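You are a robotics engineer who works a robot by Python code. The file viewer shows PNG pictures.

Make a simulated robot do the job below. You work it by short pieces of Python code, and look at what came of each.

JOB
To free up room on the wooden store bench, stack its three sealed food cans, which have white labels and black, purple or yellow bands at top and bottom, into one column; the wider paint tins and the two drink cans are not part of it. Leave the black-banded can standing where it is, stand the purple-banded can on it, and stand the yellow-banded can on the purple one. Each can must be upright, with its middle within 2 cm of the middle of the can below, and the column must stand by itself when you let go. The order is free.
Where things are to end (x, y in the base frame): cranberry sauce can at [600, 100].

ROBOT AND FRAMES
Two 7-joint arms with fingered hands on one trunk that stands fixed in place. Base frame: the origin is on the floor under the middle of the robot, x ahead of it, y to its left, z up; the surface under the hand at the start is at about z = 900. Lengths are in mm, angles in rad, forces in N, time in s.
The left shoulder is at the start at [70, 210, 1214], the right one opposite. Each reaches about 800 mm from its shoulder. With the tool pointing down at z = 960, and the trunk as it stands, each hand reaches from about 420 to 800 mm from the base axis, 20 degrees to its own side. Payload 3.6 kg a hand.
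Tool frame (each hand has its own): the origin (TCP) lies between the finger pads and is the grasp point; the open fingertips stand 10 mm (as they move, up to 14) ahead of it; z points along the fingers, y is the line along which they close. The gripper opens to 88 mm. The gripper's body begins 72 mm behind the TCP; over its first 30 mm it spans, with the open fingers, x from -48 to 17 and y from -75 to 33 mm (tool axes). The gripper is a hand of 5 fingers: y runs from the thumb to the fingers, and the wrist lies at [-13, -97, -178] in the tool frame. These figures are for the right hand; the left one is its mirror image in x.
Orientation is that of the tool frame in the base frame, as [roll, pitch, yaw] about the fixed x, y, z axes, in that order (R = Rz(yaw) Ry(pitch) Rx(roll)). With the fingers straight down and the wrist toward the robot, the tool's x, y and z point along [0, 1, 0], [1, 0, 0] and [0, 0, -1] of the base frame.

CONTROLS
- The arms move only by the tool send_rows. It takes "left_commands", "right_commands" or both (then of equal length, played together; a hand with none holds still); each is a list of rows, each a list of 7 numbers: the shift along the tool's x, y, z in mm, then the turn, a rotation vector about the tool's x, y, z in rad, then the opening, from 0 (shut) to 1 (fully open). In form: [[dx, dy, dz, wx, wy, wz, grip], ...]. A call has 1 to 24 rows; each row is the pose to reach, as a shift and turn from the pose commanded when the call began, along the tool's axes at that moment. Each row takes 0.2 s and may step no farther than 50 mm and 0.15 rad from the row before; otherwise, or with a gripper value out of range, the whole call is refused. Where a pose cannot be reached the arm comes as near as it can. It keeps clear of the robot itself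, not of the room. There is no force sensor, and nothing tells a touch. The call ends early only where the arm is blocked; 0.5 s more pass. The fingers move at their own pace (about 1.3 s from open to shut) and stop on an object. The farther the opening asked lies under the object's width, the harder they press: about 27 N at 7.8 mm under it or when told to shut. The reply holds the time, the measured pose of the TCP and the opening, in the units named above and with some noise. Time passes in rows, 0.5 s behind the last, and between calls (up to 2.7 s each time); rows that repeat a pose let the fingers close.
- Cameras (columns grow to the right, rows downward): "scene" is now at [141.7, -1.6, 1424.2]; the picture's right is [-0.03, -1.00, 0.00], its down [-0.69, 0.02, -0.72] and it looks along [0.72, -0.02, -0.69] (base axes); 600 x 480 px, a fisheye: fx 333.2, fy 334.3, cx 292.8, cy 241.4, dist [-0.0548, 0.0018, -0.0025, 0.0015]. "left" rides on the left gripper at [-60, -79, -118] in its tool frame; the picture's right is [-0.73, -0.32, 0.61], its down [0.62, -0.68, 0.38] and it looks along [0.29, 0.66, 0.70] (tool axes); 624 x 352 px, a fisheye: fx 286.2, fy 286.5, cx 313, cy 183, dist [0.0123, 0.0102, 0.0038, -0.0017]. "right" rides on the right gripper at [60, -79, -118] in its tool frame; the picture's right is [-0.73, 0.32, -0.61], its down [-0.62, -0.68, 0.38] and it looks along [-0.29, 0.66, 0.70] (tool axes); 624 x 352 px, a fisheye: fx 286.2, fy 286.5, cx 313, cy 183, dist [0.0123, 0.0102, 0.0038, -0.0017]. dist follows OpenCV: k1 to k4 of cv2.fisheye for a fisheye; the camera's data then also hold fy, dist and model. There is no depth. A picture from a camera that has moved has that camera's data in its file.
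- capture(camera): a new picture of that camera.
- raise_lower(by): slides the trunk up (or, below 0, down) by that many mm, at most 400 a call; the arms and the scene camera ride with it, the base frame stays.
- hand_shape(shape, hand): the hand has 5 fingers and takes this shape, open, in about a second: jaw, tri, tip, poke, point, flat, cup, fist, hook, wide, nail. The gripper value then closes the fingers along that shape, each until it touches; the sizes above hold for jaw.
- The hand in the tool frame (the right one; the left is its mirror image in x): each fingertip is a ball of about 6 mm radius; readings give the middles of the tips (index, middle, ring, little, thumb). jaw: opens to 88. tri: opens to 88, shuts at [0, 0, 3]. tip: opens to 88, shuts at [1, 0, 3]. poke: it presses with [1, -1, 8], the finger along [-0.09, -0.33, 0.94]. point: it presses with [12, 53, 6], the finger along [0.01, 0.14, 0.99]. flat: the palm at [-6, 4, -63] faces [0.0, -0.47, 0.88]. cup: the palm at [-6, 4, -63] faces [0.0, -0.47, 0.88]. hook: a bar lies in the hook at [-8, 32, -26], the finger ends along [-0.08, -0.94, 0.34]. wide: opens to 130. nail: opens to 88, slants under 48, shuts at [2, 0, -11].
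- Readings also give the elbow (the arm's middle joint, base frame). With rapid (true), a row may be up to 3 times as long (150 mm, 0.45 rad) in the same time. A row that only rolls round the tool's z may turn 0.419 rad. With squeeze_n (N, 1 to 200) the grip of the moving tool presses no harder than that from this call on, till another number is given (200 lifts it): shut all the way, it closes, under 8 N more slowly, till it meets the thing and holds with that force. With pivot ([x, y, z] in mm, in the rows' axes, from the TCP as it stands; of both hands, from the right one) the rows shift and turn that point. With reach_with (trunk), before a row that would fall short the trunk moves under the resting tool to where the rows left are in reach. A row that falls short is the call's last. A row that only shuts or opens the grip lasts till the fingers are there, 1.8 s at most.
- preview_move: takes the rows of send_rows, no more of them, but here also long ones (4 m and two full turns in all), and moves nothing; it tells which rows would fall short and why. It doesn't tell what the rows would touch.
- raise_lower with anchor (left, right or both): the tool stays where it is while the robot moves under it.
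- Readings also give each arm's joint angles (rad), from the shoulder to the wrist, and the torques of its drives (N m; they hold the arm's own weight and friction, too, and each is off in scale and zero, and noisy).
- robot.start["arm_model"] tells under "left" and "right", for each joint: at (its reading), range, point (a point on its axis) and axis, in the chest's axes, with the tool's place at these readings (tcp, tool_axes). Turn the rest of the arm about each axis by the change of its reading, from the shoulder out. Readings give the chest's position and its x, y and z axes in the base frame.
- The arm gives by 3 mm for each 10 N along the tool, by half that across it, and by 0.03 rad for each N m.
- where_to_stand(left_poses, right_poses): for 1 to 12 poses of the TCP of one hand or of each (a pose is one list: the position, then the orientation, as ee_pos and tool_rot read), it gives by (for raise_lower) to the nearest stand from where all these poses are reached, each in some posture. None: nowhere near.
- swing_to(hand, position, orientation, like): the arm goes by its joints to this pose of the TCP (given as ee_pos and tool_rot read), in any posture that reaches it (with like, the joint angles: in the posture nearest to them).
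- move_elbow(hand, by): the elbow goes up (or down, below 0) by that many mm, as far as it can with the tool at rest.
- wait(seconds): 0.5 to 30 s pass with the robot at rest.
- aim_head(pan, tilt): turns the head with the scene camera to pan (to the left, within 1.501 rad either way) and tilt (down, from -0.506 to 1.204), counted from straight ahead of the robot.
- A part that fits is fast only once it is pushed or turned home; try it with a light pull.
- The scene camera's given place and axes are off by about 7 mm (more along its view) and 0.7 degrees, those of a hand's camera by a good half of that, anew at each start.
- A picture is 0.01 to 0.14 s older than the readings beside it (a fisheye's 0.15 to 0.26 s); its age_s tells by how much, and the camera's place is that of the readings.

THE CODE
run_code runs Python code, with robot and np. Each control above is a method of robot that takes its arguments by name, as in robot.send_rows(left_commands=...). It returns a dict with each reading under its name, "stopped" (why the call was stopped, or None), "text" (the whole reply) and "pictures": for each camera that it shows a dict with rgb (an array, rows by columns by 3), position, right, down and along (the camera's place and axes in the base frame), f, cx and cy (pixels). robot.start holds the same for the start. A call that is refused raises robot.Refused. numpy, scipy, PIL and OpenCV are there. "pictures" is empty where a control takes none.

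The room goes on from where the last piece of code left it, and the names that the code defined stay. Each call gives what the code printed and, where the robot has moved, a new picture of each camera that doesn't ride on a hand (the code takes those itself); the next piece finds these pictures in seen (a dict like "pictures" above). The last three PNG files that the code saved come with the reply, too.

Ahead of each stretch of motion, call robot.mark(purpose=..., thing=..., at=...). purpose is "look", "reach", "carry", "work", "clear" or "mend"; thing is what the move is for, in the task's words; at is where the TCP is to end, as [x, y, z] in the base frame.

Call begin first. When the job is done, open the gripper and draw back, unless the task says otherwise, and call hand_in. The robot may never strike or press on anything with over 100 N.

Request:
begin()

```text
The code runs in /workdir/runs/start0.
time: 0.0
left_ee_pos: [467.4, 323.6, 1312.4]
left_tool_rot: [-3.141, 0.001, 1.574]
left_gripper_width: 87.7
left_shape: jaw
left_fingertips: [[-5.1, 48.0, 1.7], [9.5, 49.7, 3.4], [23.4, 50.1, -0.3], [36.0, 47.2, -15.5], [-0.6, -50.0, 1.3]]
left_joint angles: [-0.084, 2.208, 0.548, 1.763, 1.993, -1.225, 0.51]
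left_joint torques: [6.51, 8.01, 5.2, -3.24, -0.19, 0.48, -0.05]
left_elbow: [111.9, 449.1, 1408.7]
right_ee_pos: [546.8, -154.8, 1319.3]
right_tool_rot: [-3.14, -0.001, 1.57]
right_gripper_width: 87.8
right_shape: jaw
right_fingertips: [[4.4, 48.8, 2.4], [-9.0, 49.9, 3.0], [-23.3, 49.3, 0.1], [-36.6, 47.5, -15.8], [0.1, -49.4, -0.4]]
right_joint angles: [2.403, 0.627, -1.85, 1.518, 1.731, -1.412, 0.857]
right_joint torques: [10.38, -1.87, 4.24, -3.54, -0.36, 0.31, 0.15]
right_elbow: [256.0, -368.7, 1408.4]
trunk travel left (down, up): [-750.0, 190.0]
chest position: [3.1, 0.8, 1214.5]
chest axes: [[1.0, 0.0004, -0.0023], [-0.0004, 1.0, -0.0005], [0.0023, 0.0005, 1.0]]
head pan, tilt: [-0.028, 0.759]
at 0 s; pictures: scene
```

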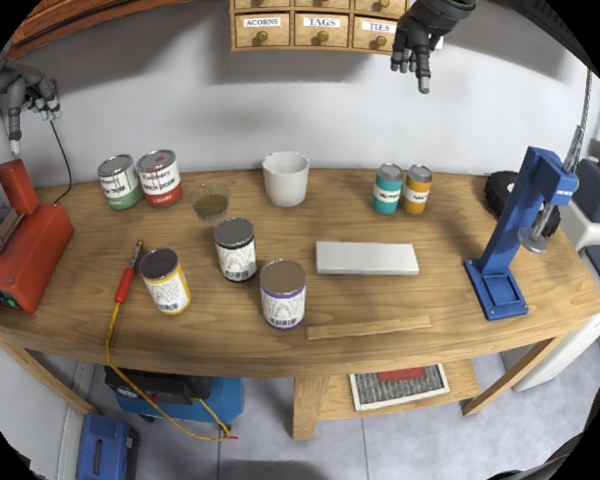

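```python
import numpy as np, cv2
from PIL import Image
s=robot.start
print(s.keys())
p=s['pictures']['scene']
print({k:v for k,v in p.items() if k!='rgb'})
print(s['arm_model'])
im=Image.fromarray(p['rgb'])
im.crop((120,195,340,345)).resize((1320,900),Image.LANCZOS).save('crop.png')
im.resize((1500,1200),Image.LANCZOS).save('full.png')
```

```text
dict_keys(['stopped', 'text', 'time', 'left_ee_pos', 'left_tool_rot', 'left_gripper_width', 'left_shape', 'left_fingertips', 'left_joint angles', 'left_joint torques', 'left_elbow', 'right_ee_pos', 'right_tool_rot', 'right_gripper_width', 'right_shape', 'right_fingertips', 'right_joint angles', 'right_joint torques', 'right_elbow', 'trunk travel left (down, up)', 'chest position', 'chest axes', 'head pan, tilt', 'pictures', 'arm_model'])
{'position': array([ 141.7,   -1.6, 1424.2]), 'right': array([-2.710e-02, -9.996e-01,  6.000e-04]), 'down': array([-0.6893,  0.0183, -0.7242]), 'along': array([ 0.724 , -0.0201, -0.6896]), 'f': 333.2, 'cx': 292.8, 'cy': 241.4, 'fy': 334.3, 'dist': array([-0.0548,  0.0018, -0.0025,  0.0015]), 'model': 'fisheye', 'age_s': 0.201}
{'left': {'at': [-0.0836, 2.20854, 0.54768, 1.76331, 1.99247, -1.22592, 0.50964], 'range': [[-1.15192, 2.96706], [-0.40143, 2.56563], [-2.56563, 2.56563], [0.03491, 2.51327], [-2.86234, 2.86234], [-1.41372, 1.41372], [-3.00197, 3.00197]], 'point': [[67.2, 141.7, 0.4], [67.2, 209.6, 0.4], [71.7, 283.5, 55.1], [107.8, 447.0, 192.7], [194.2, 425.5, 232.8], [364.4, 334.8, 277.9], [397.6, 334.8, 234.1]], 'axis': [[0.0, -1.0, -0.0005], [0.9967, 0.0, -0.0812], [-0.0484, -0.8031, -0.5939], [0.4633, 0.5087, -0.7257], [-0.8593, 0.4581, -0.2275], [-0.3873, -0.8733, -0.2954], [-0.6049, -0.0011, 0.7963]], 'slides': [False, False, False, False, False, False, False], 'tcp': [462.0, 322.4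, 100.4], 'tool_axes': [[-0.0013, 1.0, 0.0004], [1.0, 0.0013, 0.0039], [0.0039, 0.0004, -1.0]]}, 'right': {'at': [2.40367, 0.62692, -1.8497, 1.51879, 1.73172, -1.41162, 0.85765], 'range': [[-1.15192, 2.96706], [-0.40143, 2.56563], [-2.56563, 2.56563], [0.03491, 2.51327], [-2.86234, 2.86234], [-1.41372, 1.41372], [-3.00197, 3.00197]], 'point': [[67.2, -143.0, 0.2], [67.2, -210.9, 0.2], [117.2, -265.0, 55.4], [250.9, -368.4, 191.1], [322.7, -317.0, 232.9], [443.5, -169.1, 285.3], [476.7, -169.1, 241.5]], 'axis': [[0.0, -1.0, -0.0005], [0.7414, 0.0004, -0.671], [0.5434, -0.587, 0.6001], [-0.6044, 0.2225, 0.765], [0.6101, 0.7468, 0.2648], [0.6026, -0.6543, 0.457], [0.6047, 0.0006, -0.7965]], 'slides': [False, False, False, False, False, False, False], 'tcp': [541.0, -156.4, 107.8], 'tool_axes': [[-0.0003, 1.0, 0.0006], [1.0, 0.0003, 0.0036], [0.0036, 0.0006, -1.0]]}}
at 0 s; pictures: crop.png, full.png
```

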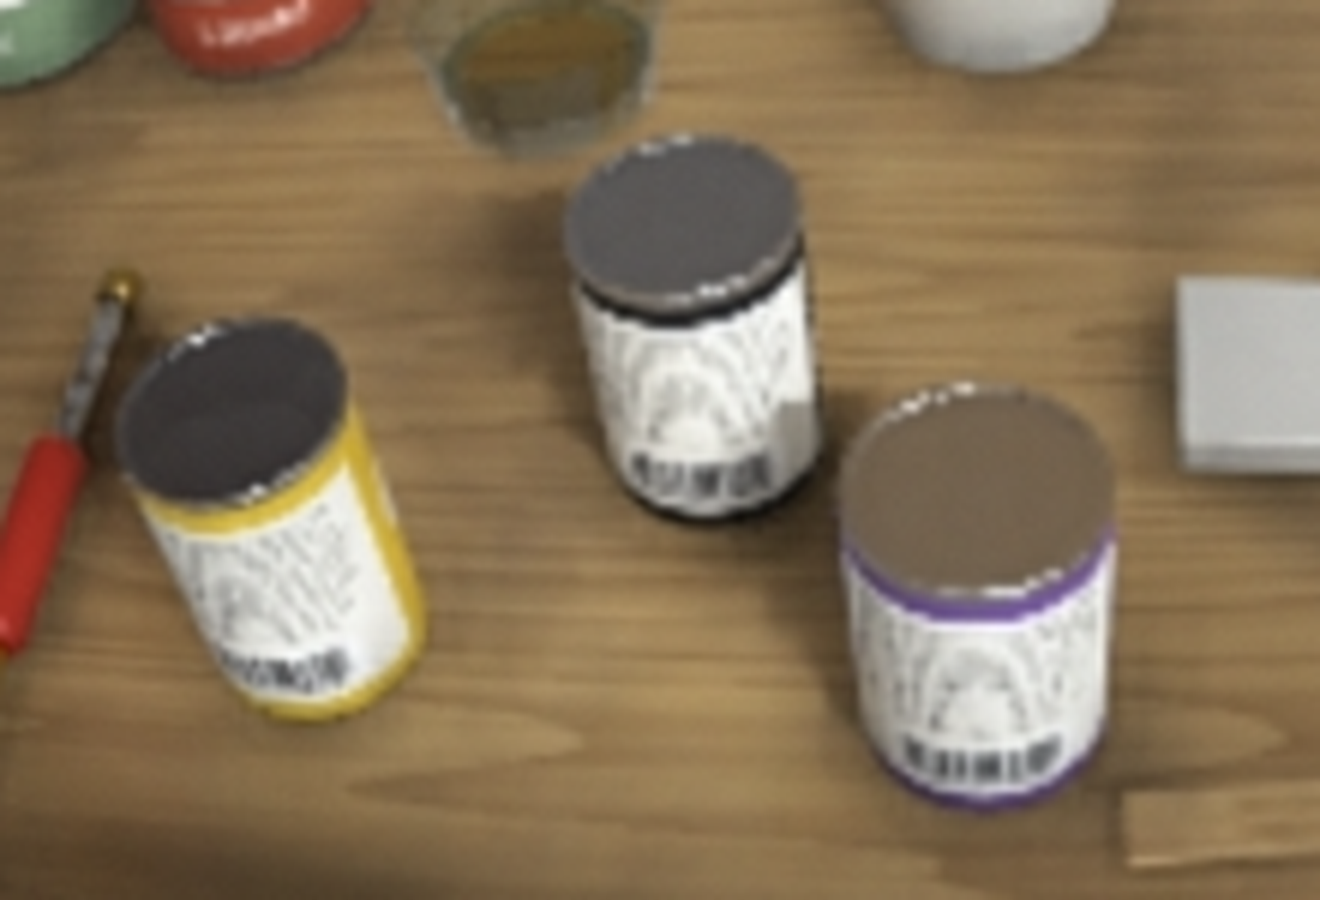

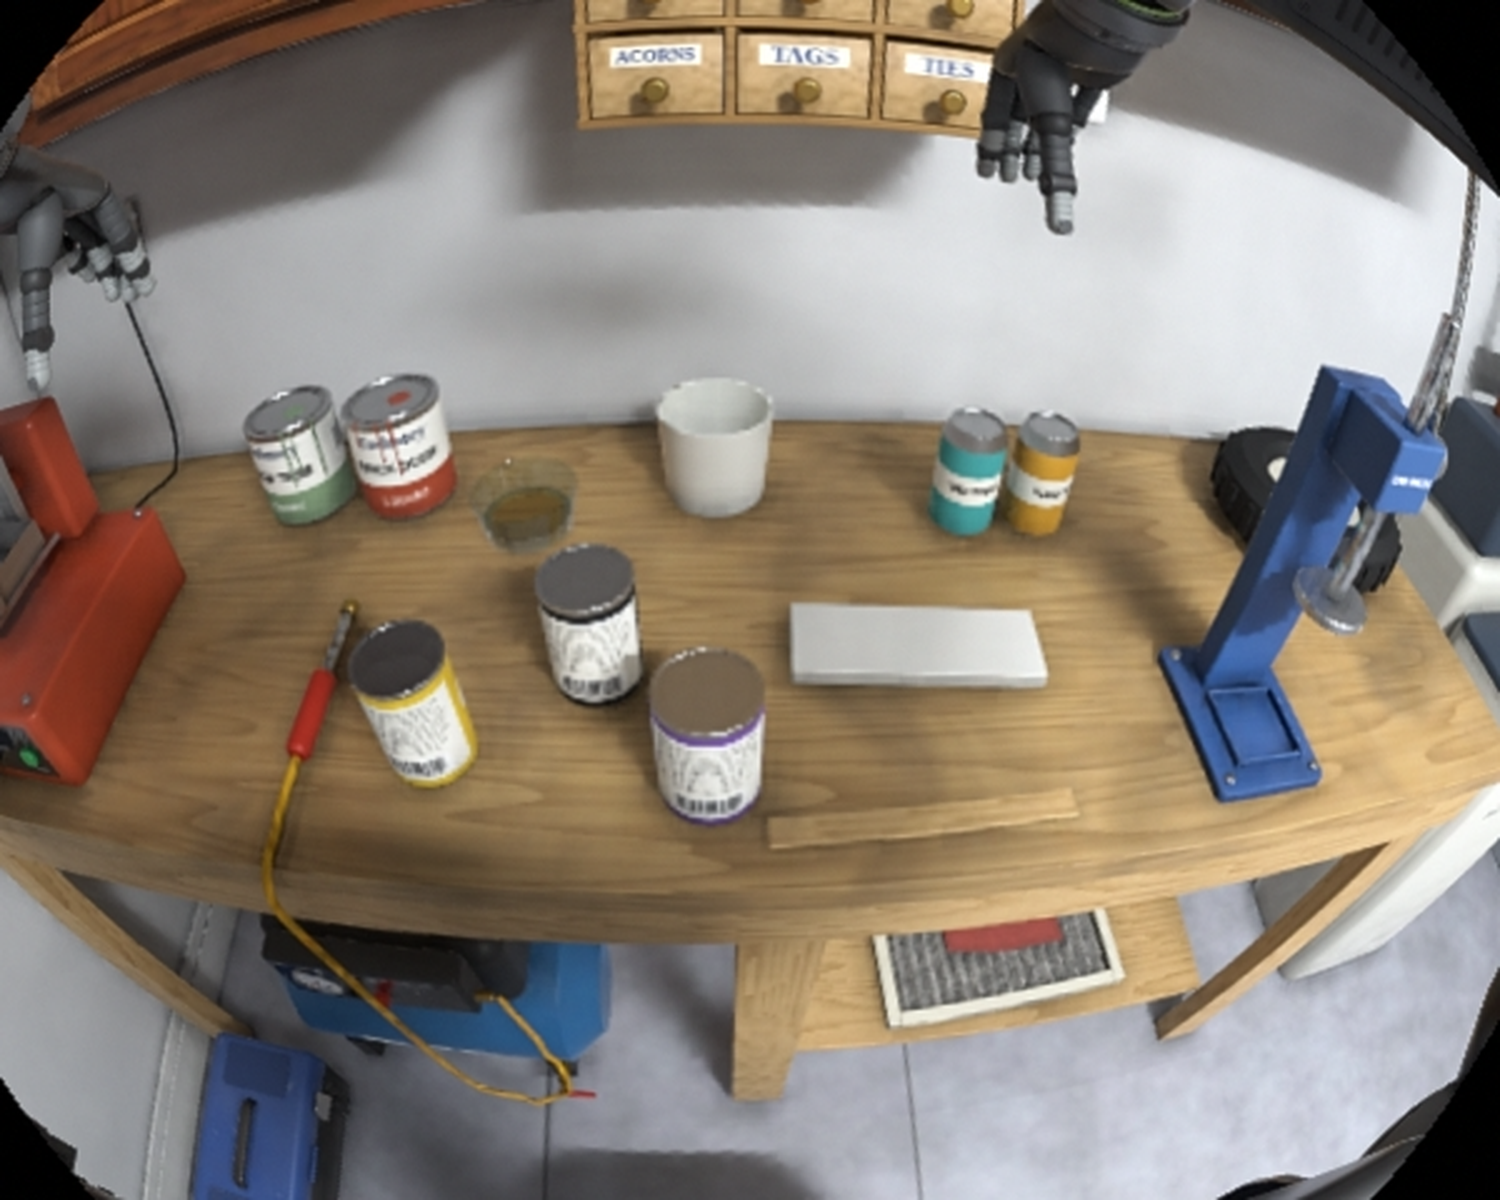

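```python
from scipy.spatial.transform import Rotation as Rot
from scipy.optimize import least_squares
def KD(p):
    return np.array([[p['f'],0,p['cx']],[0,p.get('fy',p['f']),p['cy']],[0,0,1.]]),np.array(p['dist'],float)
def proj(p,X):
    X=np.atleast_2d(X)-p['position']
    x=X@p['right'];y=X@p['down'];z=X@p['along']
    r=np.hypot(x,y);th=np.arctan2(r,z);k=p['dist']
    td=th*(1+k[0]*th**2+k[1]*th**4+k[2]*th**6+k[3]*th**8)
    return np.stack([p['cx']+p['f']*td*x/np.maximum(r,1e-9),p['cy']+p['fy']*td*y/np.maximum(r,1e-9)],1)
def ray(p,uv):
    uv=np.atleast_2d(uv).astype(float)
    a=(uv[:,0]-p['cx'])/p['f'];b=(uv[:,1]-p['cy'])/p['fy']
    td=np.hypot(a,b);th=td.copy();k=p['dist']
    for i in range(20):
        th=th-(th*(1+k[0]*th**2+k[1]*th**4+k[2]*th**6+k[3]*th**8)-td)/(1+3*k[0]*th**2+5*k[1]*th**4+7*k[2]*th**6+9*k[3]*th**8)
    d=(np.sin(th)*a/np.maximum(td,1e-9))[:,None]*p['right']+(np.sin(th)*b/np.maximum(td,1e-9))[:,None]*p['down']+np.cos(th)[:,None]*p['along']
    return d/np.linalg.norm(d,axis=1)[:,None]
def onz(p,uv,z):
    d=ray(p,uv);t=(z-p['position'][2])/d[:,2]
    return p['position']+t[:,None]*d
P0=p
def c2(pts): return (np.array(pts,float)+.5)/6-.5+[120,195]
tops={'k':c2([(566,230),(590,172),(680,135),(760,148),(801,205),(775,270),(680,305),(600,288)]),
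'p':c2([(842,500),(870,428),(970,383),(1065,405),(1116,490),(1085,562),(985,602),(885,573)]),
'y':c2([(118,435),(155,365),(250,317),(320,332),(348,385),(310,460),(215,505),(145,487)])}
bots={'k':c2([(630,495),(665,517),(710,523),(770,510),(812,472)]),
'p':c2([(868,760),(915,797),(980,812),(1050,797),(1100,750)]),
'y':c2([(245,702),(300,723),(360,713),(405,682),(428,630)])}
for k in tops:
    def res(v):
        x,y,r,h=v
        a=onz(p,tops[k],900+h);b=onz(p,bots[k],900)
        return np.r_[np.hypot(a[:,0]-x,a[:,1]-y)-r,np.hypot(b[:,0]-x,b[:,1]-y)-r]
    c=onz(p,tops[k].mean(0),1000)[0]
    o=least_squares(res,[c[0],c[1],35,100]);print(k,o.x.round(1),o.fun.round(1))
for c in ['left','right']:
    r=robot.capture(camera=c)
    q=r['pictures'][c]; globals()['P0'+c]=q
    print({k:v for k,v in q.items() if k!='rgb'})
    Image.fromarray(q['rgb']).resize((1248,704),Image.LANCZOS).save(c+'.png')
```

```text
k [615.3  99.4  39.9 104.6] [-2.   0.7  1.2  0.1 -1.5  1.3  1.  -0.3 -0.   0.5  0.1  0.3 -1.3]
p [497.    5.4  38.7 108.5] [-1.5 -1.   0.8  0.5 -0.8  0.2  0.7 -0.5  2.3  0.2 -0.7 -0.5  0.2]
y [526.5 229.5  37.8 111.6] [-0.1 -1.3  1.   0.7 -0.2 -0.5  0.6 -0.1  0.7 -0.  -0.   0.2 -0.8]
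{'position': array([ 387.4,  263.7, 1430. ]), 'right': array([-0.3205, -0.7268, -0.6075]), 'down': array([-0.6828,  0.6217, -0.3837]), 'along': array([ 0.6566,  0.2917, -0.6955]), 'f': 286.2, 'cx': 313.0, 'cy': 183.0, 'fy': 286.5, 'dist': array([ 0.0123,  0.0102,  0.0038, -0.0017]), 'model': 'fisheye', 'age_s': 0.177}
{'position': array([ 468.6,  -93.5, 1437.2]), 'right': array([ 0.3241, -0.7253,  0.6074]), 'down': array([-0.6811, -0.6244, -0.3824]), 'along': array([ 0.6566, -0.2897, -0.6963]), 'f': 286.2, 'cx': 313.0, 'cy': 183.0, 'fy': 286.5, 'dist': array([ 0.0123,  0.0102,  0.0038, -0.0017]), 'model': 'fisheye', 'age_s': 0.189}
at 0 s; pictures: left.png, right.png
```

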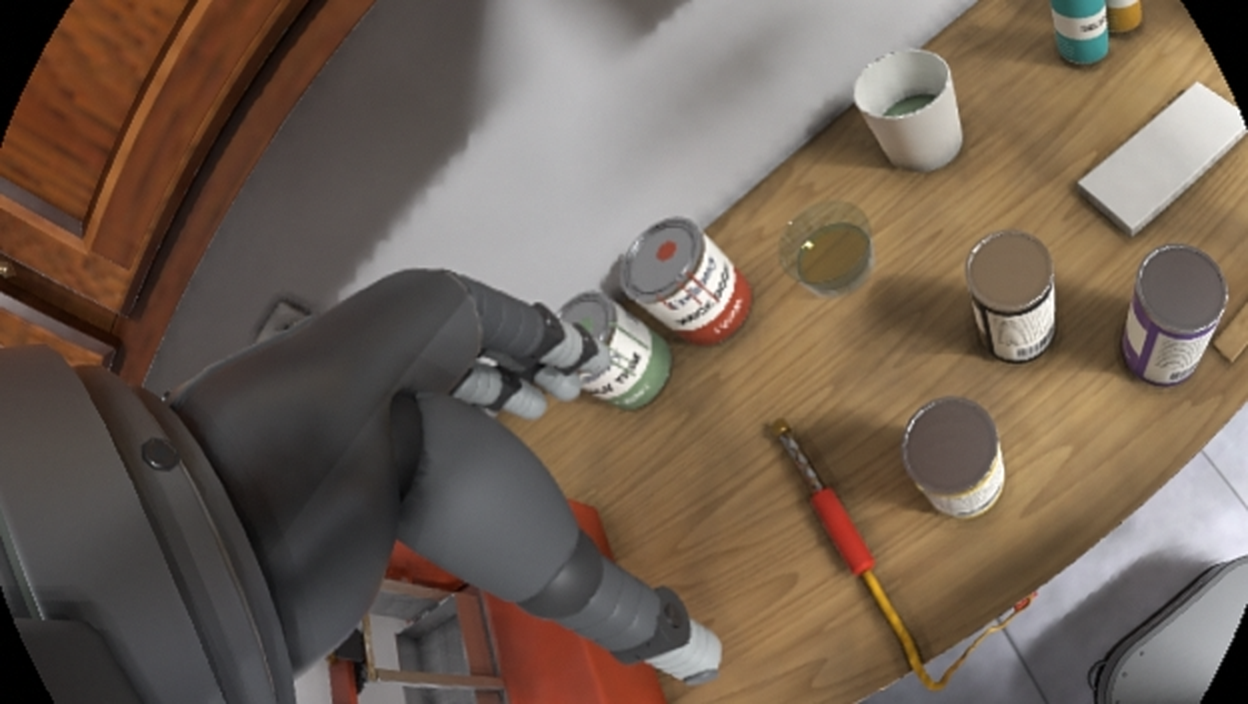

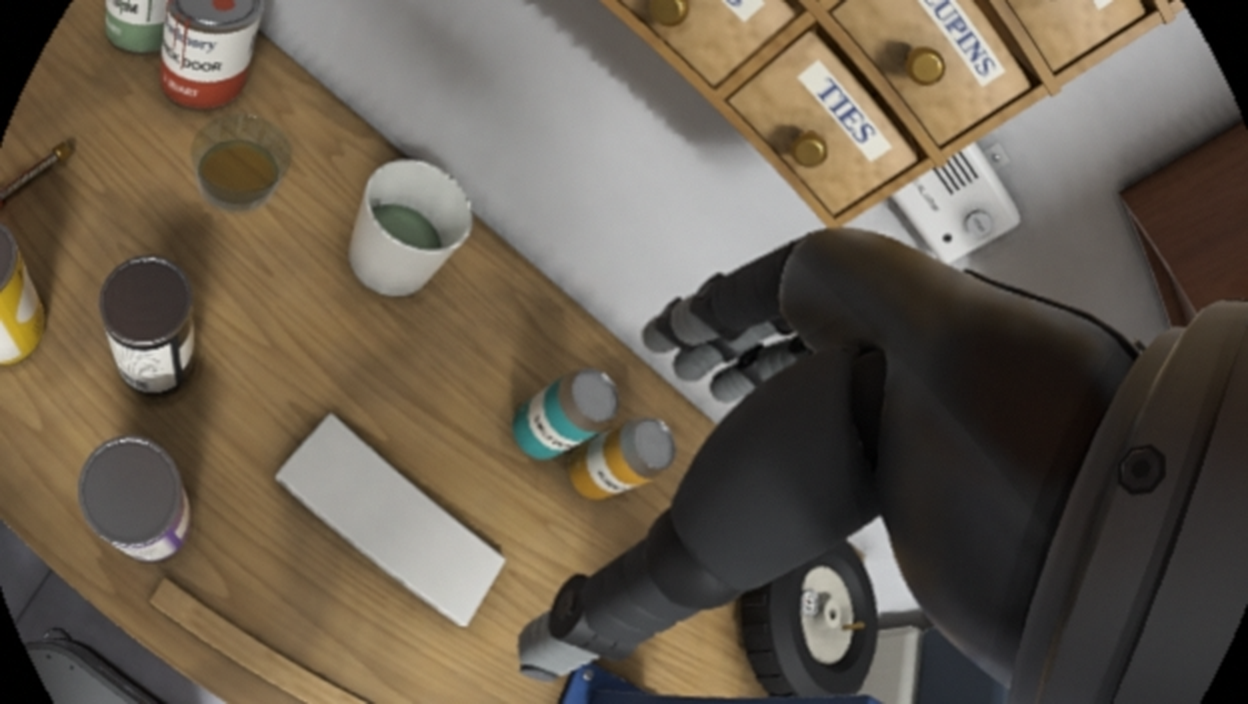

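```python
def crop(q,box,sc,name,pts=None):
    a=np.array(Image.fromarray(q['rgb']).crop(box).resize(((box[2]-box[0])*sc,(box[3]-box[1])*sc),Image.BICUBIC))
    if pts is not None:
        for u in pts:
            x,y=(u-np.array(box[:2])+.5)*sc-.5
            if abs(x)<1e4 and abs(y)<1e4: cv2.circle(a,(int(round(x)),int(round(y))),1,(0,255,0),-1)
    Image.fromarray(a).save(name)
crop(P0left,(440,105,624,270),7,'l.png')
crop(P0right,(0,110,130,295),7,'r.png')
```

```text
at 0 s; pictures: l.png, r.png
```

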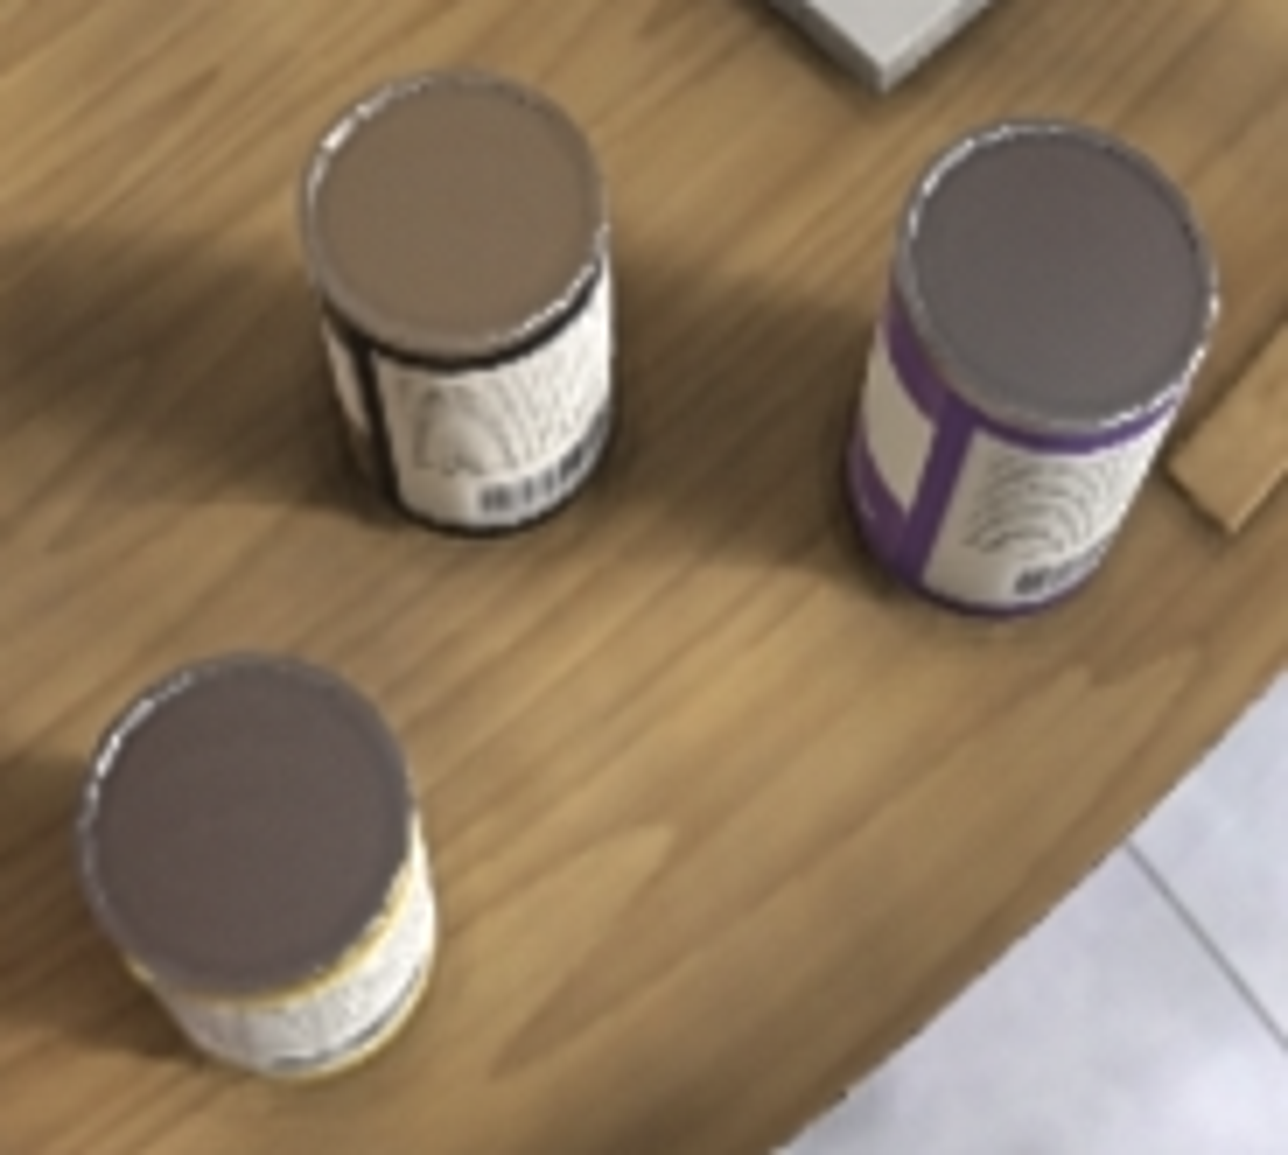

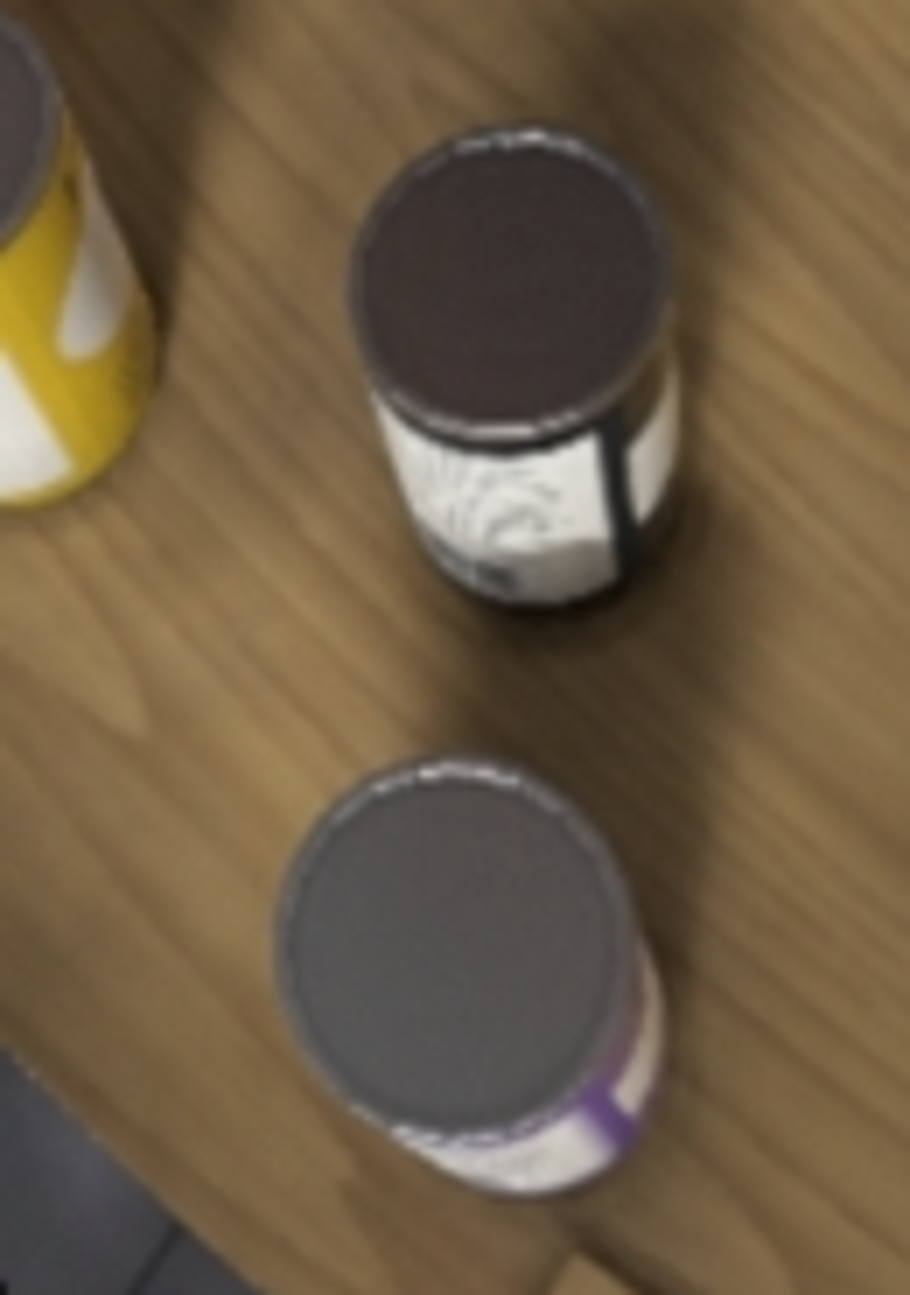

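```python
def cc(pts,box,sc): return (np.array(pts,float)+.5)/sc-.5+np.array(box[:2])
bl=(440,105);br=(0,110)
obs=[]
for k in tops:
    obs.append((0,k,'t',tops[k]));obs.append((0,k,'b',bots[k]))
obs+=[(1,'k','t',cc([(299,205),(330,125),(390,80),(455,66),(540,90),(595,160),(609,225),(580,295),(520,343),(450,358),(370,335),(318,280)],bl,7)),
(1,'k','b',cc([(400,512),(440,533),(485,538),(550,520),(598,475)],bl,7)),
(1,'p','t',cc([(895,260),(915,185),(965,135),(1035,118),(1120,142),(1185,205),(1219,295),(1195,370),(1140,418),(1070,433),(985,408),(920,345)],bl,7)),
(1,'p','b',cc([(848,490),(870,550),(925,600),(995,617),(1060,605)],bl,7)),
(1,'y','t',cc([(76,830),(100,745),(160,682),(250,651),(340,675),(398,740),(416,820),(390,905),(320,972),(235,998),(150,970),(98,905)],bl,7)),
(1,'y','b',cc([(240,1070),(300,1080),(370,1055),(420,1000)],bl,7)),
(2,'k','t',cc([(350,290),(375,205),(440,143),(525,122),(610,148),(660,210),(673,275),(645,360),(580,422),(500,441),(420,418),(368,360)],br,7)),
(2,'k','b',cc([(440,565),(490,602),(550,613),(610,595),(655,550)],br,7)),
(2,'p','t',cc([(275,950),(300,855),(365,782),(450,755),(540,778),(610,855),(638,950),(615,1050),(550,1118),(465,1142),(375,1115),(305,1045)],br,7)),
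(2,'p','b',cc([(470,1190),(530,1200),(595,1178),(645,1120)],br,7)),
(2,'y','b',cc([(20,510),(80,492),(130,440),(155,370)],br,7)),
]
cams=[P0,P0left,P0right]
def adj(q,v):
    q=dict(q);R=Rot.from_rotvec(v[3:6]).as_matrix()
    q['position']=q['position']+v[:3]
    for n in ['right','down','along']: q[n]=R@q[n]
    return q
ks=['k','p','y']
def res(v,zprior=10):
    z0=v[12];out=[]
    cs=[adj(cams[i],v[13+6*i:19+6*i]) for i in range(3)]
    for ci,k,w,pts in obs:
        x,y,r,h=v[4*ks.index(k):4*ks.index(k)+4]
        a=onz(cs[ci],pts,z0+(h if w=='t' else 0))
        out+=list((np.hypot(a[:,0]-x,a[:,1]-y)-r)/0.9)
    for i in range(3):
        f=1 if i==0 else .6
        out+=list(v[13+6*i:16+6*i]/(4.5*f))+list(v[16+6*i:19+6*i]/(0.008*f))
    out.append((z0-900)/zprior)
    return np.array(out)
v0=np.r_[615,99,38,108,497,5,38,108,526,229,38,110,900,np.zeros(18)]
o=least_squares(res,v0,x_scale=np.r_[np.ones(13),np.tile([1,1,1,.002,.002,.002],3)])
print(o.x[:12].reshape(3,4).round(1),o.x[12].round(1));print(o.x[13:].reshape(3,6).round(4));print(np.sqrt(np.mean(o.fun**2)))
C=np.linalg.inv(o.jac.T@o.jac);print(np.sqrt(np.diag(C))[:13].round(1))
V=o.x.copy()
```

```text
[[602.6 103.7  38.4 106.5]
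 [490.   12.3  38.1 107.3]
 [519.9 234.1  37.5 110.3]] 897.7
[[ 2.6017e+00  9.3248e+00 -2.8734e+00 -1.6000e-03  1.3700e-02 -4.5000e-03]
 [ 2.6490e-01 -2.4241e+00  3.4740e+00  3.0000e-04 -2.8000e-03  7.1000e-03]
 [-1.2015e+00 -9.3290e-01 -2.2729e+00 -7.0000e-04 -5.0000e-04 -2.1000e-03]]
0.8972872693512091
[2.9 2.1 0.4 1.2 2.3 2.1 0.4 1.5 2.5 2.5 0.4 1.5 5.3]
at 0 s; pictures: none, as the robot has not moved
```

```python
def RT(r,h): return np.array(r[h+'_ee_pos'],float),Rot.from_euler('xyz',r[h+'_tool_rot']).as_matrix()
def totool(q,pos,R):
    q=dict(q);q['position']=R.T@(q['position']-pos)
    for n in ['right','down','along']: q[n]=R.T@q[n]
    return q
pl,Rl=RT(s,'left');pr,Rr=RT(s,'right')
ql=totool(P0left,pl,Rl)
# rectify onto plane x=0 of tool
ys=np.arange(-100,100,.2);zs=np.arange(-130,30,.2)
Y,Z=np.meshgrid(ys,zs)
uv=proj(ql,np.stack([0*Y.ravel()-2,Y.ravel(),Z.ravel()],1)).astype(np.float32)
a=cv2.remap(P0left['rgb'],uv[:,0].reshape(Y.shape),uv[:,1].reshape(Y.shape),cv2.INTER_CUBIC)
a=np.clip(a.astype(float)*1.5,0,255).astype(np.uint8)
for y in range(-100,100,20):
    cv2.line(a,(int((y+100)*5),0),(int((y+100)*5),800),(0,255,0),1);cv2.putText(a,str(y),(int((y+100)*5),15),0,.5,(255,255,0))
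for z in range(-120,30,20):
    cv2.line(a,(0,int((z+130)*5)),(1000,int((z+130)*5)),(0,255,0),1);cv2.putText(a,str(z),(0,int((z+130)*5)),0,.5,(255,255,0))
Image.fromarray(a).save('hand.png')
crop(P0,(0,40,90,170),8,'lh.png');crop(P0,(370,0,490,110),8,'rh.png')
def pose(pos,R): return list(map(float,pos))+list(map(float,Rot.from_matrix(R).as_euler('xyz')))
def side(h,a,tilt=0):
    a=np.radians(a);z=np.array([np.cos(a),np.sin(a),0]);x=np.array([0,0,1. if h=='right' else -1.])
    return np.stack([x,np.cross(z,x),z],1)
def top(a):
    a=np.radians(a);y=np.array([np.cos(a),np.sin(a),0]);z=np.array([0,0,-1.])
    return np.stack([np.cross(y,z),y,z],1)
def rel(p0,R0,p1,R1,g): return list(map(float,np.r_[R0.T@(np.array(p1)-p0),Rot.from_matrix(R0.T@R1).as_rotvec(),g]))
for nm,R in [('top0',top(0)),('top30',top(30)),('side57',side('right',57)),('side75',side('right',75))]:
    dz=0 if 'top' in nm else -15
    rows=[rel(pr,Rr,P,R,1) for P in [(490,12,1080),(490,12,985+dz),(490,12,1120),(602,103,1120),(602,103,1093+dz)]]
    print(nm,robot.preview_move(right_commands=rows)['text'])
for nm,R in [('top0',top(0)),('top-20',top(-20)),('side-35',side('left',-35)),('side-55',side('left',-55))]:
    dz=0 if 'top' in nm else -15
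    rows=[rel(pl,Rl,P,R,1) for P in [(520,234,1080),(520,234,985+dz),(520,234,1230),(602,103,1230),(602,103,1200+dz)]]
    print(nm,robot.preview_move(left_commands=rows)['text'])
```

```text
top0 every row is in reach
right fingertips at the last pose, as now bent (base frame): [[650.0, 107.0, 1092.0], [651.0, 93.0, 1091.0], [651.0, 79.0, 1094.0], [649.0, 66.0, 1110.0], [551.0, 102.0, 1092.0]]
top30 every row is in reach
right fingertips at the last pose, as now bent (base frame): [[641.0, 131.0, 1092.0], [649.0, 119.0, 1091.0], [656.0, 107.0, 1094.0], [660.0, 95.0, 1110.0], [558.0, 77.0, 1092.0]]
side57 every row is in reach
right fingertips at the last pose, as now bent (base frame): [[643.0, 77.0, 1084.0], [645.0, 77.0, 1070.0], [643.0, 75.0, 1056.0], [633.0, 62.0, 1043.0], [560.0, 130.0, 1078.0]]
side75 every row is in reach
right fingertips at the last pose, as now bent (base frame): [[649.0, 91.0, 1084.0], [650.0, 92.0, 1070.0], [649.0, 89.0, 1056.0], [643.0, 74.0, 1043.0], [553.0, 116.0, 1078.0]]
top0 left hand would fall short: row 4, 5 (row 4: joint 2, 6 at its end (1 is at the shoulder); short by 20.0 mm and 0.0 rad; another posture of the arm reaches the last pose; with reach_with the robot looks for a place from which the rows are in reach)
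left fingertips at the last pose, as now bent (base frame): [[650.0, 97.0, 1198.0], [651.0, 111.0, 1197.0], [651.0, 125.0, 1200.0], [649.0, 138.0, 1216.0], [551.0, 102.0, 1199.0]]
top-20 every row is in reach
left fingertips at the last pose, as now bent (base frame): [[645.0, 81.0, 1198.0], [651.0, 94.0, 1197.0], [656.0, 107.0, 1200.0], [658.0, 120.0, 1216.0], [554.0, 120.0, 1199.0]]
side-35 every row is in reach
left fingertips at the last pose, as now bent (base frame): [[631.0, 141.0, 1190.0], [632.0, 142.0, 1176.0], [630.0, 143.0, 1162.0], [615.0, 151.0, 1149.0], [573.0, 61.0, 1185.0]]
side-55 every row is in reach
left fingertips at the last pose, as now bent (base frame): [[642.0, 129.0, 1190.0], [644.0, 128.0, 1176.0], [642.0, 131.0, 1162.0], [631.0, 143.0, 1149.0], [560.0, 73.0, 1185.0]]
at 0 s; pictures: scene, hand.png, lh.png, rh.png
```

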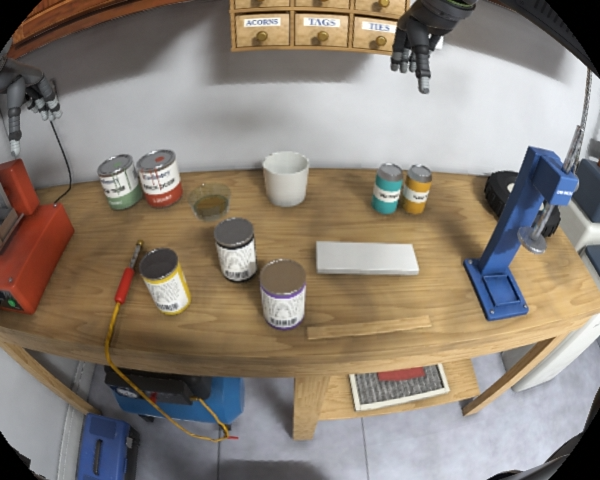

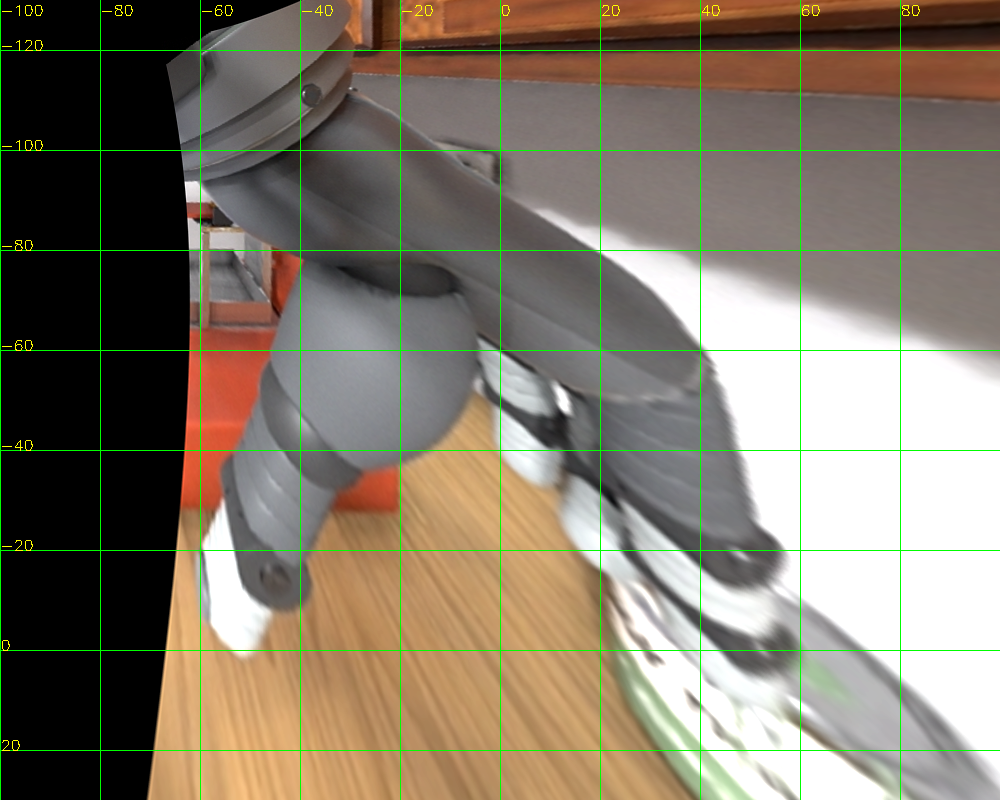

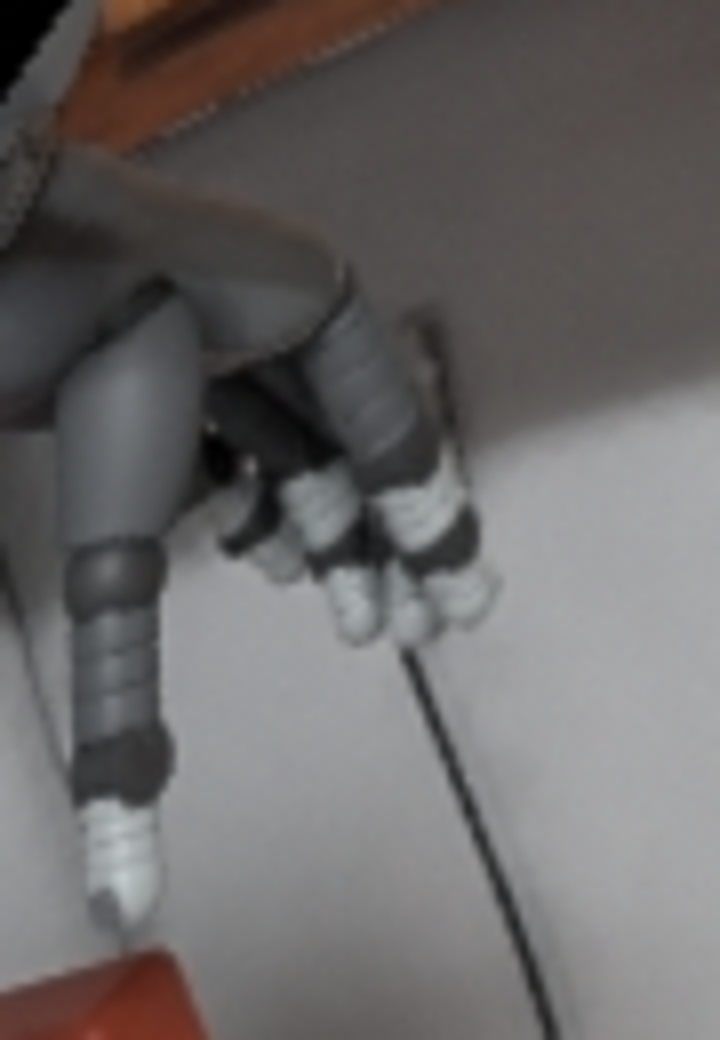

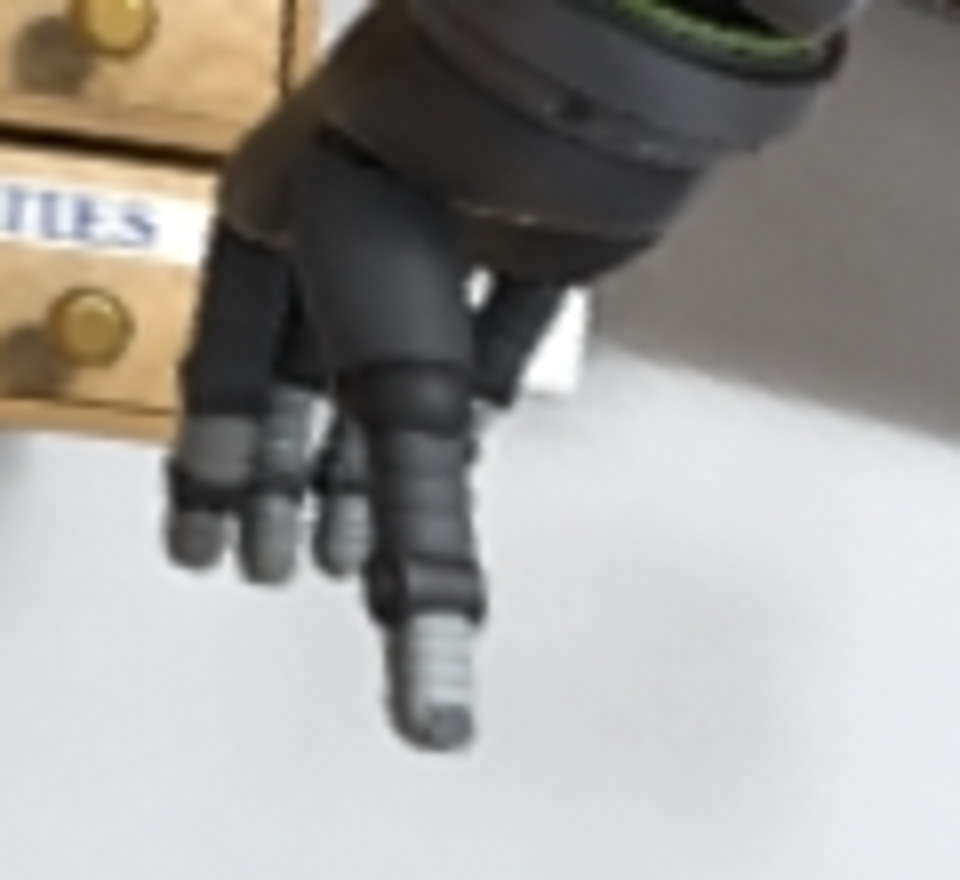

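```python
from scipy.spatial.transform import Slerp
SC=adj(P0,V[13:19])
for nm,uv,z in [('edge',(292,356),898),('edge low',(292,376),860),('stickL',(308,334),900),('stickR',(430,321),900),('stone',(317,274),898),('stone',(419,274),898),('handle',(119,301),908),('handle',(130,270),908),('hose',(107,345),902),('red',(32,313),898),('red',(74,231),898),('glass',(211,215),898),('back',(292,169),898),('press',(488,320),898),('press',(464,262),898)]:
    print(nm,onz(SC,uv,z)[0].round())
def side(h,a,tilt=0):
    a=np.radians(a);t=np.radians(tilt);d=np.array([np.cos(a),np.sin(a),0]);u=np.array([0,0,1.])
    z=np.cos(t)*d-np.sin(t)*u;x=(np.cos(t)*u+np.sin(t)*d)*(1 if h=='right' else -1)
    return np.stack([x,np.cross(z,x),z],1)
CMD={'right':(pr.copy(),Rr.copy()),'left':(pl.copy(),Rl.copy())}
def bez(ctrl,t):
    c=[np.array(x,float) for x in ctrl]
    while len(c)>1: c=[(1-t)*a+t*b for a,b in zip(c[:-1],c[1:])]
    return c[0]
def ease(n,ramp=.25):
    t=(np.arange(n)+.5)/n
    v=np.minimum(1,np.minimum(t,1-t)/ramp*.85+.15)
    return np.cumsum(v)/v.sum()
def path(h,ctrl,R1,n,rot_end=1.0):
    p0,R0=CMD[h];ctrl=[p0]+list(ctrl)
    tt=np.linspace(0,1,400);pp=np.array([bez(ctrl,t) for t in tt]);L=np.r_[0,np.cumsum(np.linalg.norm(np.diff(pp,axis=0),axis=1))]
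    sl=Slerp([0,1],Rot.from_matrix([R0,R1]))
    return [(bez(ctrl,np.interp(u*L[-1],L,tt)),sl(min(1,u/rot_end)).as_matrix()) for u in ease(n)]
def mkrows(h,poses,g):
    p0,R0=CMD[h];g=np.broadcast_to(g,len(poses))
    rows=[rel(p0,R0,P,R,gg) for (P,R),gg in zip(poses,g)]
    pv=[(p0,R0)]+poses
    st=max(np.linalg.norm(a[0]-b[0]) for a,b in zip(pv[:-1],pv[1:]));sr=max(Rot.from_matrix(a[1].T@b[1]).magnitude() for a,b in zip(pv[:-1],pv[1:]))
    print('rows',len(rows),'max step',round(st,1),round(sr,3))
    return rows
def show(r,h):
    print('stopped',r['stopped'],'t',r['time'])
    for k in ['_ee_pos','_tool_rot','_gripper_width','_fingertips','_joint angles','_joint torques','_elbow']: print(h+k,r[h+k])
    P,R=RT(r,h);print('err',(P-CMD[h][0]).round(1),Rot.from_matrix(R@CMD[h][1].T).as_rotvec().round(4),'chest',r['chest position'])
def go(h,poses,g,**kw):
    rows=mkrows(h,poses,g)
    r=robot.send_rows(**{h+'_commands':rows},**kw)
    CMD[h]=(np.array(poses[-1][0],float),poses[-1][1])
    print(r['text'][:200].split('time')[0]);show(r,h)
    return r
RP=side('right',62,12)
dP=np.array([np.cos(np.radians(62)),np.sin(np.radians(62)),0])
GP=np.array([489,11,974.])+4*dP
pre=GP-90*RP[:,2]
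print(pre)
poses=path('right',[(500,-150,1180),pre-70*RP[:,2]+[0,0,30],pre],RP,18)
rows=mkrows('right',poses,1)
r=robot.preview_move(right_commands=rows);print(r['text']);print(r.keys())
for P,R in poses[::2]+poses[-1:]: print(P.round(),(P+R@[-13,-97,-178]).round())
```

```text
edge [398.  -0. 898.]
edge low [375.   0. 860.]
stickL [440. -30. 900.]
stickR [ 449. -270.  900.]
stone [582. -57. 898.]
stone [ 570. -280.  898.]
handle [503. 356. 908.]
handle [589. 354. 908.]
hose [400. 358. 902.]
red [454. 618. 898.]
red [739. 607. 898.]
glass [779. 192. 898.]
back [983. -18. 898.]
press [ 433. -411.  898.]
press [ 598. -411.  898.]
[449.5487628  -63.19698589 992.71205217]
rows 18 max step 25.8 0.101
right hand would fall short: row 13 (row 13: joint 4 at its end (1 is at the shoulder); short by 17.0 mm and 0.07 rad; another posture of the arm reaches the last pose; with reach_with the robot looks for a place from which the rows are in reach)
right fingertips at the last pose, as now bent (base frame): [[493.0, -85.0, 998.0], [493.0, -87.0, 984.0], [491.0, -92.0, 971.0], [480.0, -107.0, 961.0], [405.0, -40.0, 993.0]]
dict_keys(['stopped', 'text', 'right hand would fall short', 'right fingertips at the last pose, as now bent (base frame)', 'pictures'])
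[ 545. -155. 1313.] [ 447. -171. 1491.]
[ 536. -153. 1288.] [ 433. -184. 1460.]
[ 519. -150. 1244.] [ 407. -203. 1405.]
[ 500. -144. 1197.] [ 376. -220. 1340.]
[ 480. -136. 1150.] [ 346. -229. 1271.]
[ 462. -125. 1103.] [ 317. -230. 1199.]
[ 447. -109. 1056.] [ 292. -220. 1125.]
[ 442.  -86. 1016.] [ 279. -199. 1059.]
[447. -68. 996.] [ 280. -179. 1024.]
[450. -63. 993.] [ 281. -174. 1017.]
at 0 s; pictures: scene
```

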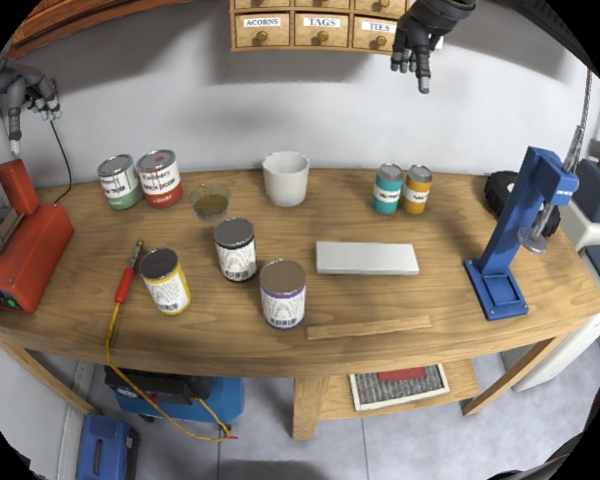

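```python
RP=side('right',60,12)
dP=np.array([np.cos(np.radians(60)),np.sin(np.radians(60)),0])
GP=np.array([489,11,974.])+4*dP
pre=GP-85*RP[:,2]
poses=path('right',[(575,-160,1200),(500,-135,1050),pre-25*RP[:,2],pre],RP,16)
rows=mkrows('right',poses+[(GP,RP),(GP+[0,0,130],RP),(GP+[112,91,130],RP),(GP+[112,91,108],RP)],1)
r=robot.preview_move(right_commands=rows);print(r['text'])
tips=np.array([[5,49,2],[-9,50,3],[-23,50,0],[-36,48,-16],[0,-50,1]])
for P,R in poses:
    W=P+R@[-13,-97,-178];T=P+tips@R.T
    print(P.round(),W.round(),round(np.linalg.norm(W-[70,-210,1214])),np.hypot(T[:,0]-489,T[:,1]-11).min().round(),T[:,2].min().round())
mkrows('right',poses,1);
```

```text
rows 20 max step 144.3 0.114
every row is in reach
right fingertips at the last pose, as now bent (base frame): [[646.0, 83.0, 1087.0], [646.0, 80.0, 1073.0], [643.0, 75.0, 1060.0], [632.0, 60.0, 1051.0], [559.0, 130.0, 1082.0]]
[ 548. -155. 1312.] [ 450. -172. 1489.] 471 166.0 1309.0
[ 551. -155. 1298.] [ 450. -179. 1473.] 461 165.0 1295.0
[ 552. -155. 1278.] [ 447. -189. 1448.] 445 164.0 1275.0
[ 552. -154. 1251.] [ 441. -201. 1415.] 422 161.0 1247.0
[ 548. -152. 1221.] [ 432. -211. 1377.] 397 156.0 1217.0
[ 543. -148. 1192.] [ 419. -219. 1337.] 371 150.0 1186.0
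[ 535. -144. 1164.] [ 405. -225. 1297.] 345 144.0 1156.0
[ 525. -138. 1136.] [ 388. -228. 1257.] 322 136.0 1127.0
[ 514. -131. 1110.] [ 371. -228. 1216.] 301 128.0 1098.0
[ 501. -122. 1084.] [ 352. -225. 1176.] 285 120.0 1070.0
[ 488. -112. 1059.] [ 332. -218. 1136.] 274 114.0 1041.0
[ 473. -100. 1036.] [ 312. -208. 1097.] 269 108.0 1013.0
[ 461.  -87. 1016.] [ 295. -195. 1063.] 271 104.0 990.0
[ 452.  -75. 1003.] [ 283. -182. 1039.] 277 101.0 974.0
[448. -64. 995.] [ 277. -170. 1023.] 284 97.0 964.0
[449. -58. 992.] [ 277. -162. 1016.] 290 91.0 960.0
rows 16 max step 29.9 0.114
at 0 s; pictures: scene
```

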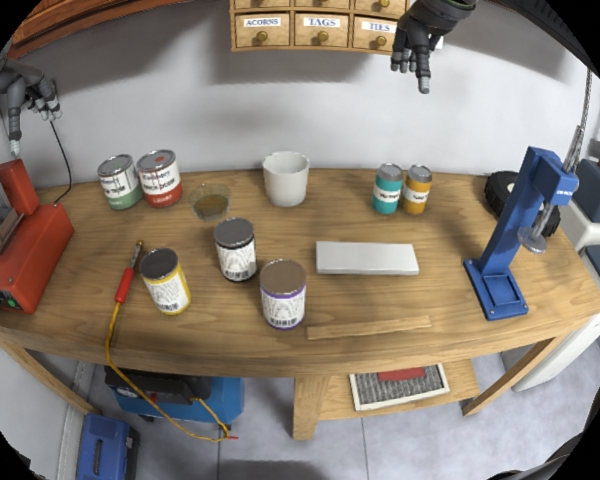

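```python
robot.mark(purpose='reach',thing='purple-banded can',at=[float(x) for x in GP.round()])
r=go('right',poses,1)
r1=robot.capture(camera='right');Q1=r1['pictures']['right']
def circ(x,y,z,rad,n=60):
    t=np.linspace(0,2*np.pi,n,endpoint=False);return np.stack([x+rad*np.cos(t),y+rad*np.sin(t),z+0*t],1)
def canpts(v,z0): return np.r_[circ(v[0],v[1],z0,v[2]),circ(v[0],v[1],z0+v[3],v[2])]
Pm,Rm=RT(r,'right')
pts=np.r_[canpts(V[0:4],V[12]),canpts(V[4:8],V[12]),canpts(V[8:12],V[12]),Pm+np.array(r['right_fingertips'])@Rm.T]
crop(Q1,(0,0,624,352),2,'r1.png',proj(Q1,pts))
```

```text
rows 16 max step 29.9 0.114

stopped None t 3.9
right_ee_pos [449.6, -59.5, 991.6]
right_tool_rot [3.13, -1.36, 1.058]
right_gripper_width 87.6
right_fingertips [[4.4, 48.8, 2.4], [-9.0, 49.9, 3.0], [-23.3, 49.3, 0.1], [-36.6, 47.5, -15.8], [0.1, -49.4, -0.4]]
right_joint angles [0.696, 0.953, -1.457, 2.332, -0.641, -0.991, 3.012]
right_joint torques [6.73, 3.39, 3.22, 3.12, -0.6, -0.07, 0.12]
right_elbow [203.4, -442.8, 1061.6]
err [ 0.2 -2.  -0.1] [-0.0024 -0.0014 -0.0005] chest [2.0, 0.6, 1215.8]
at 4 s; pictures: scene, r1.png
```

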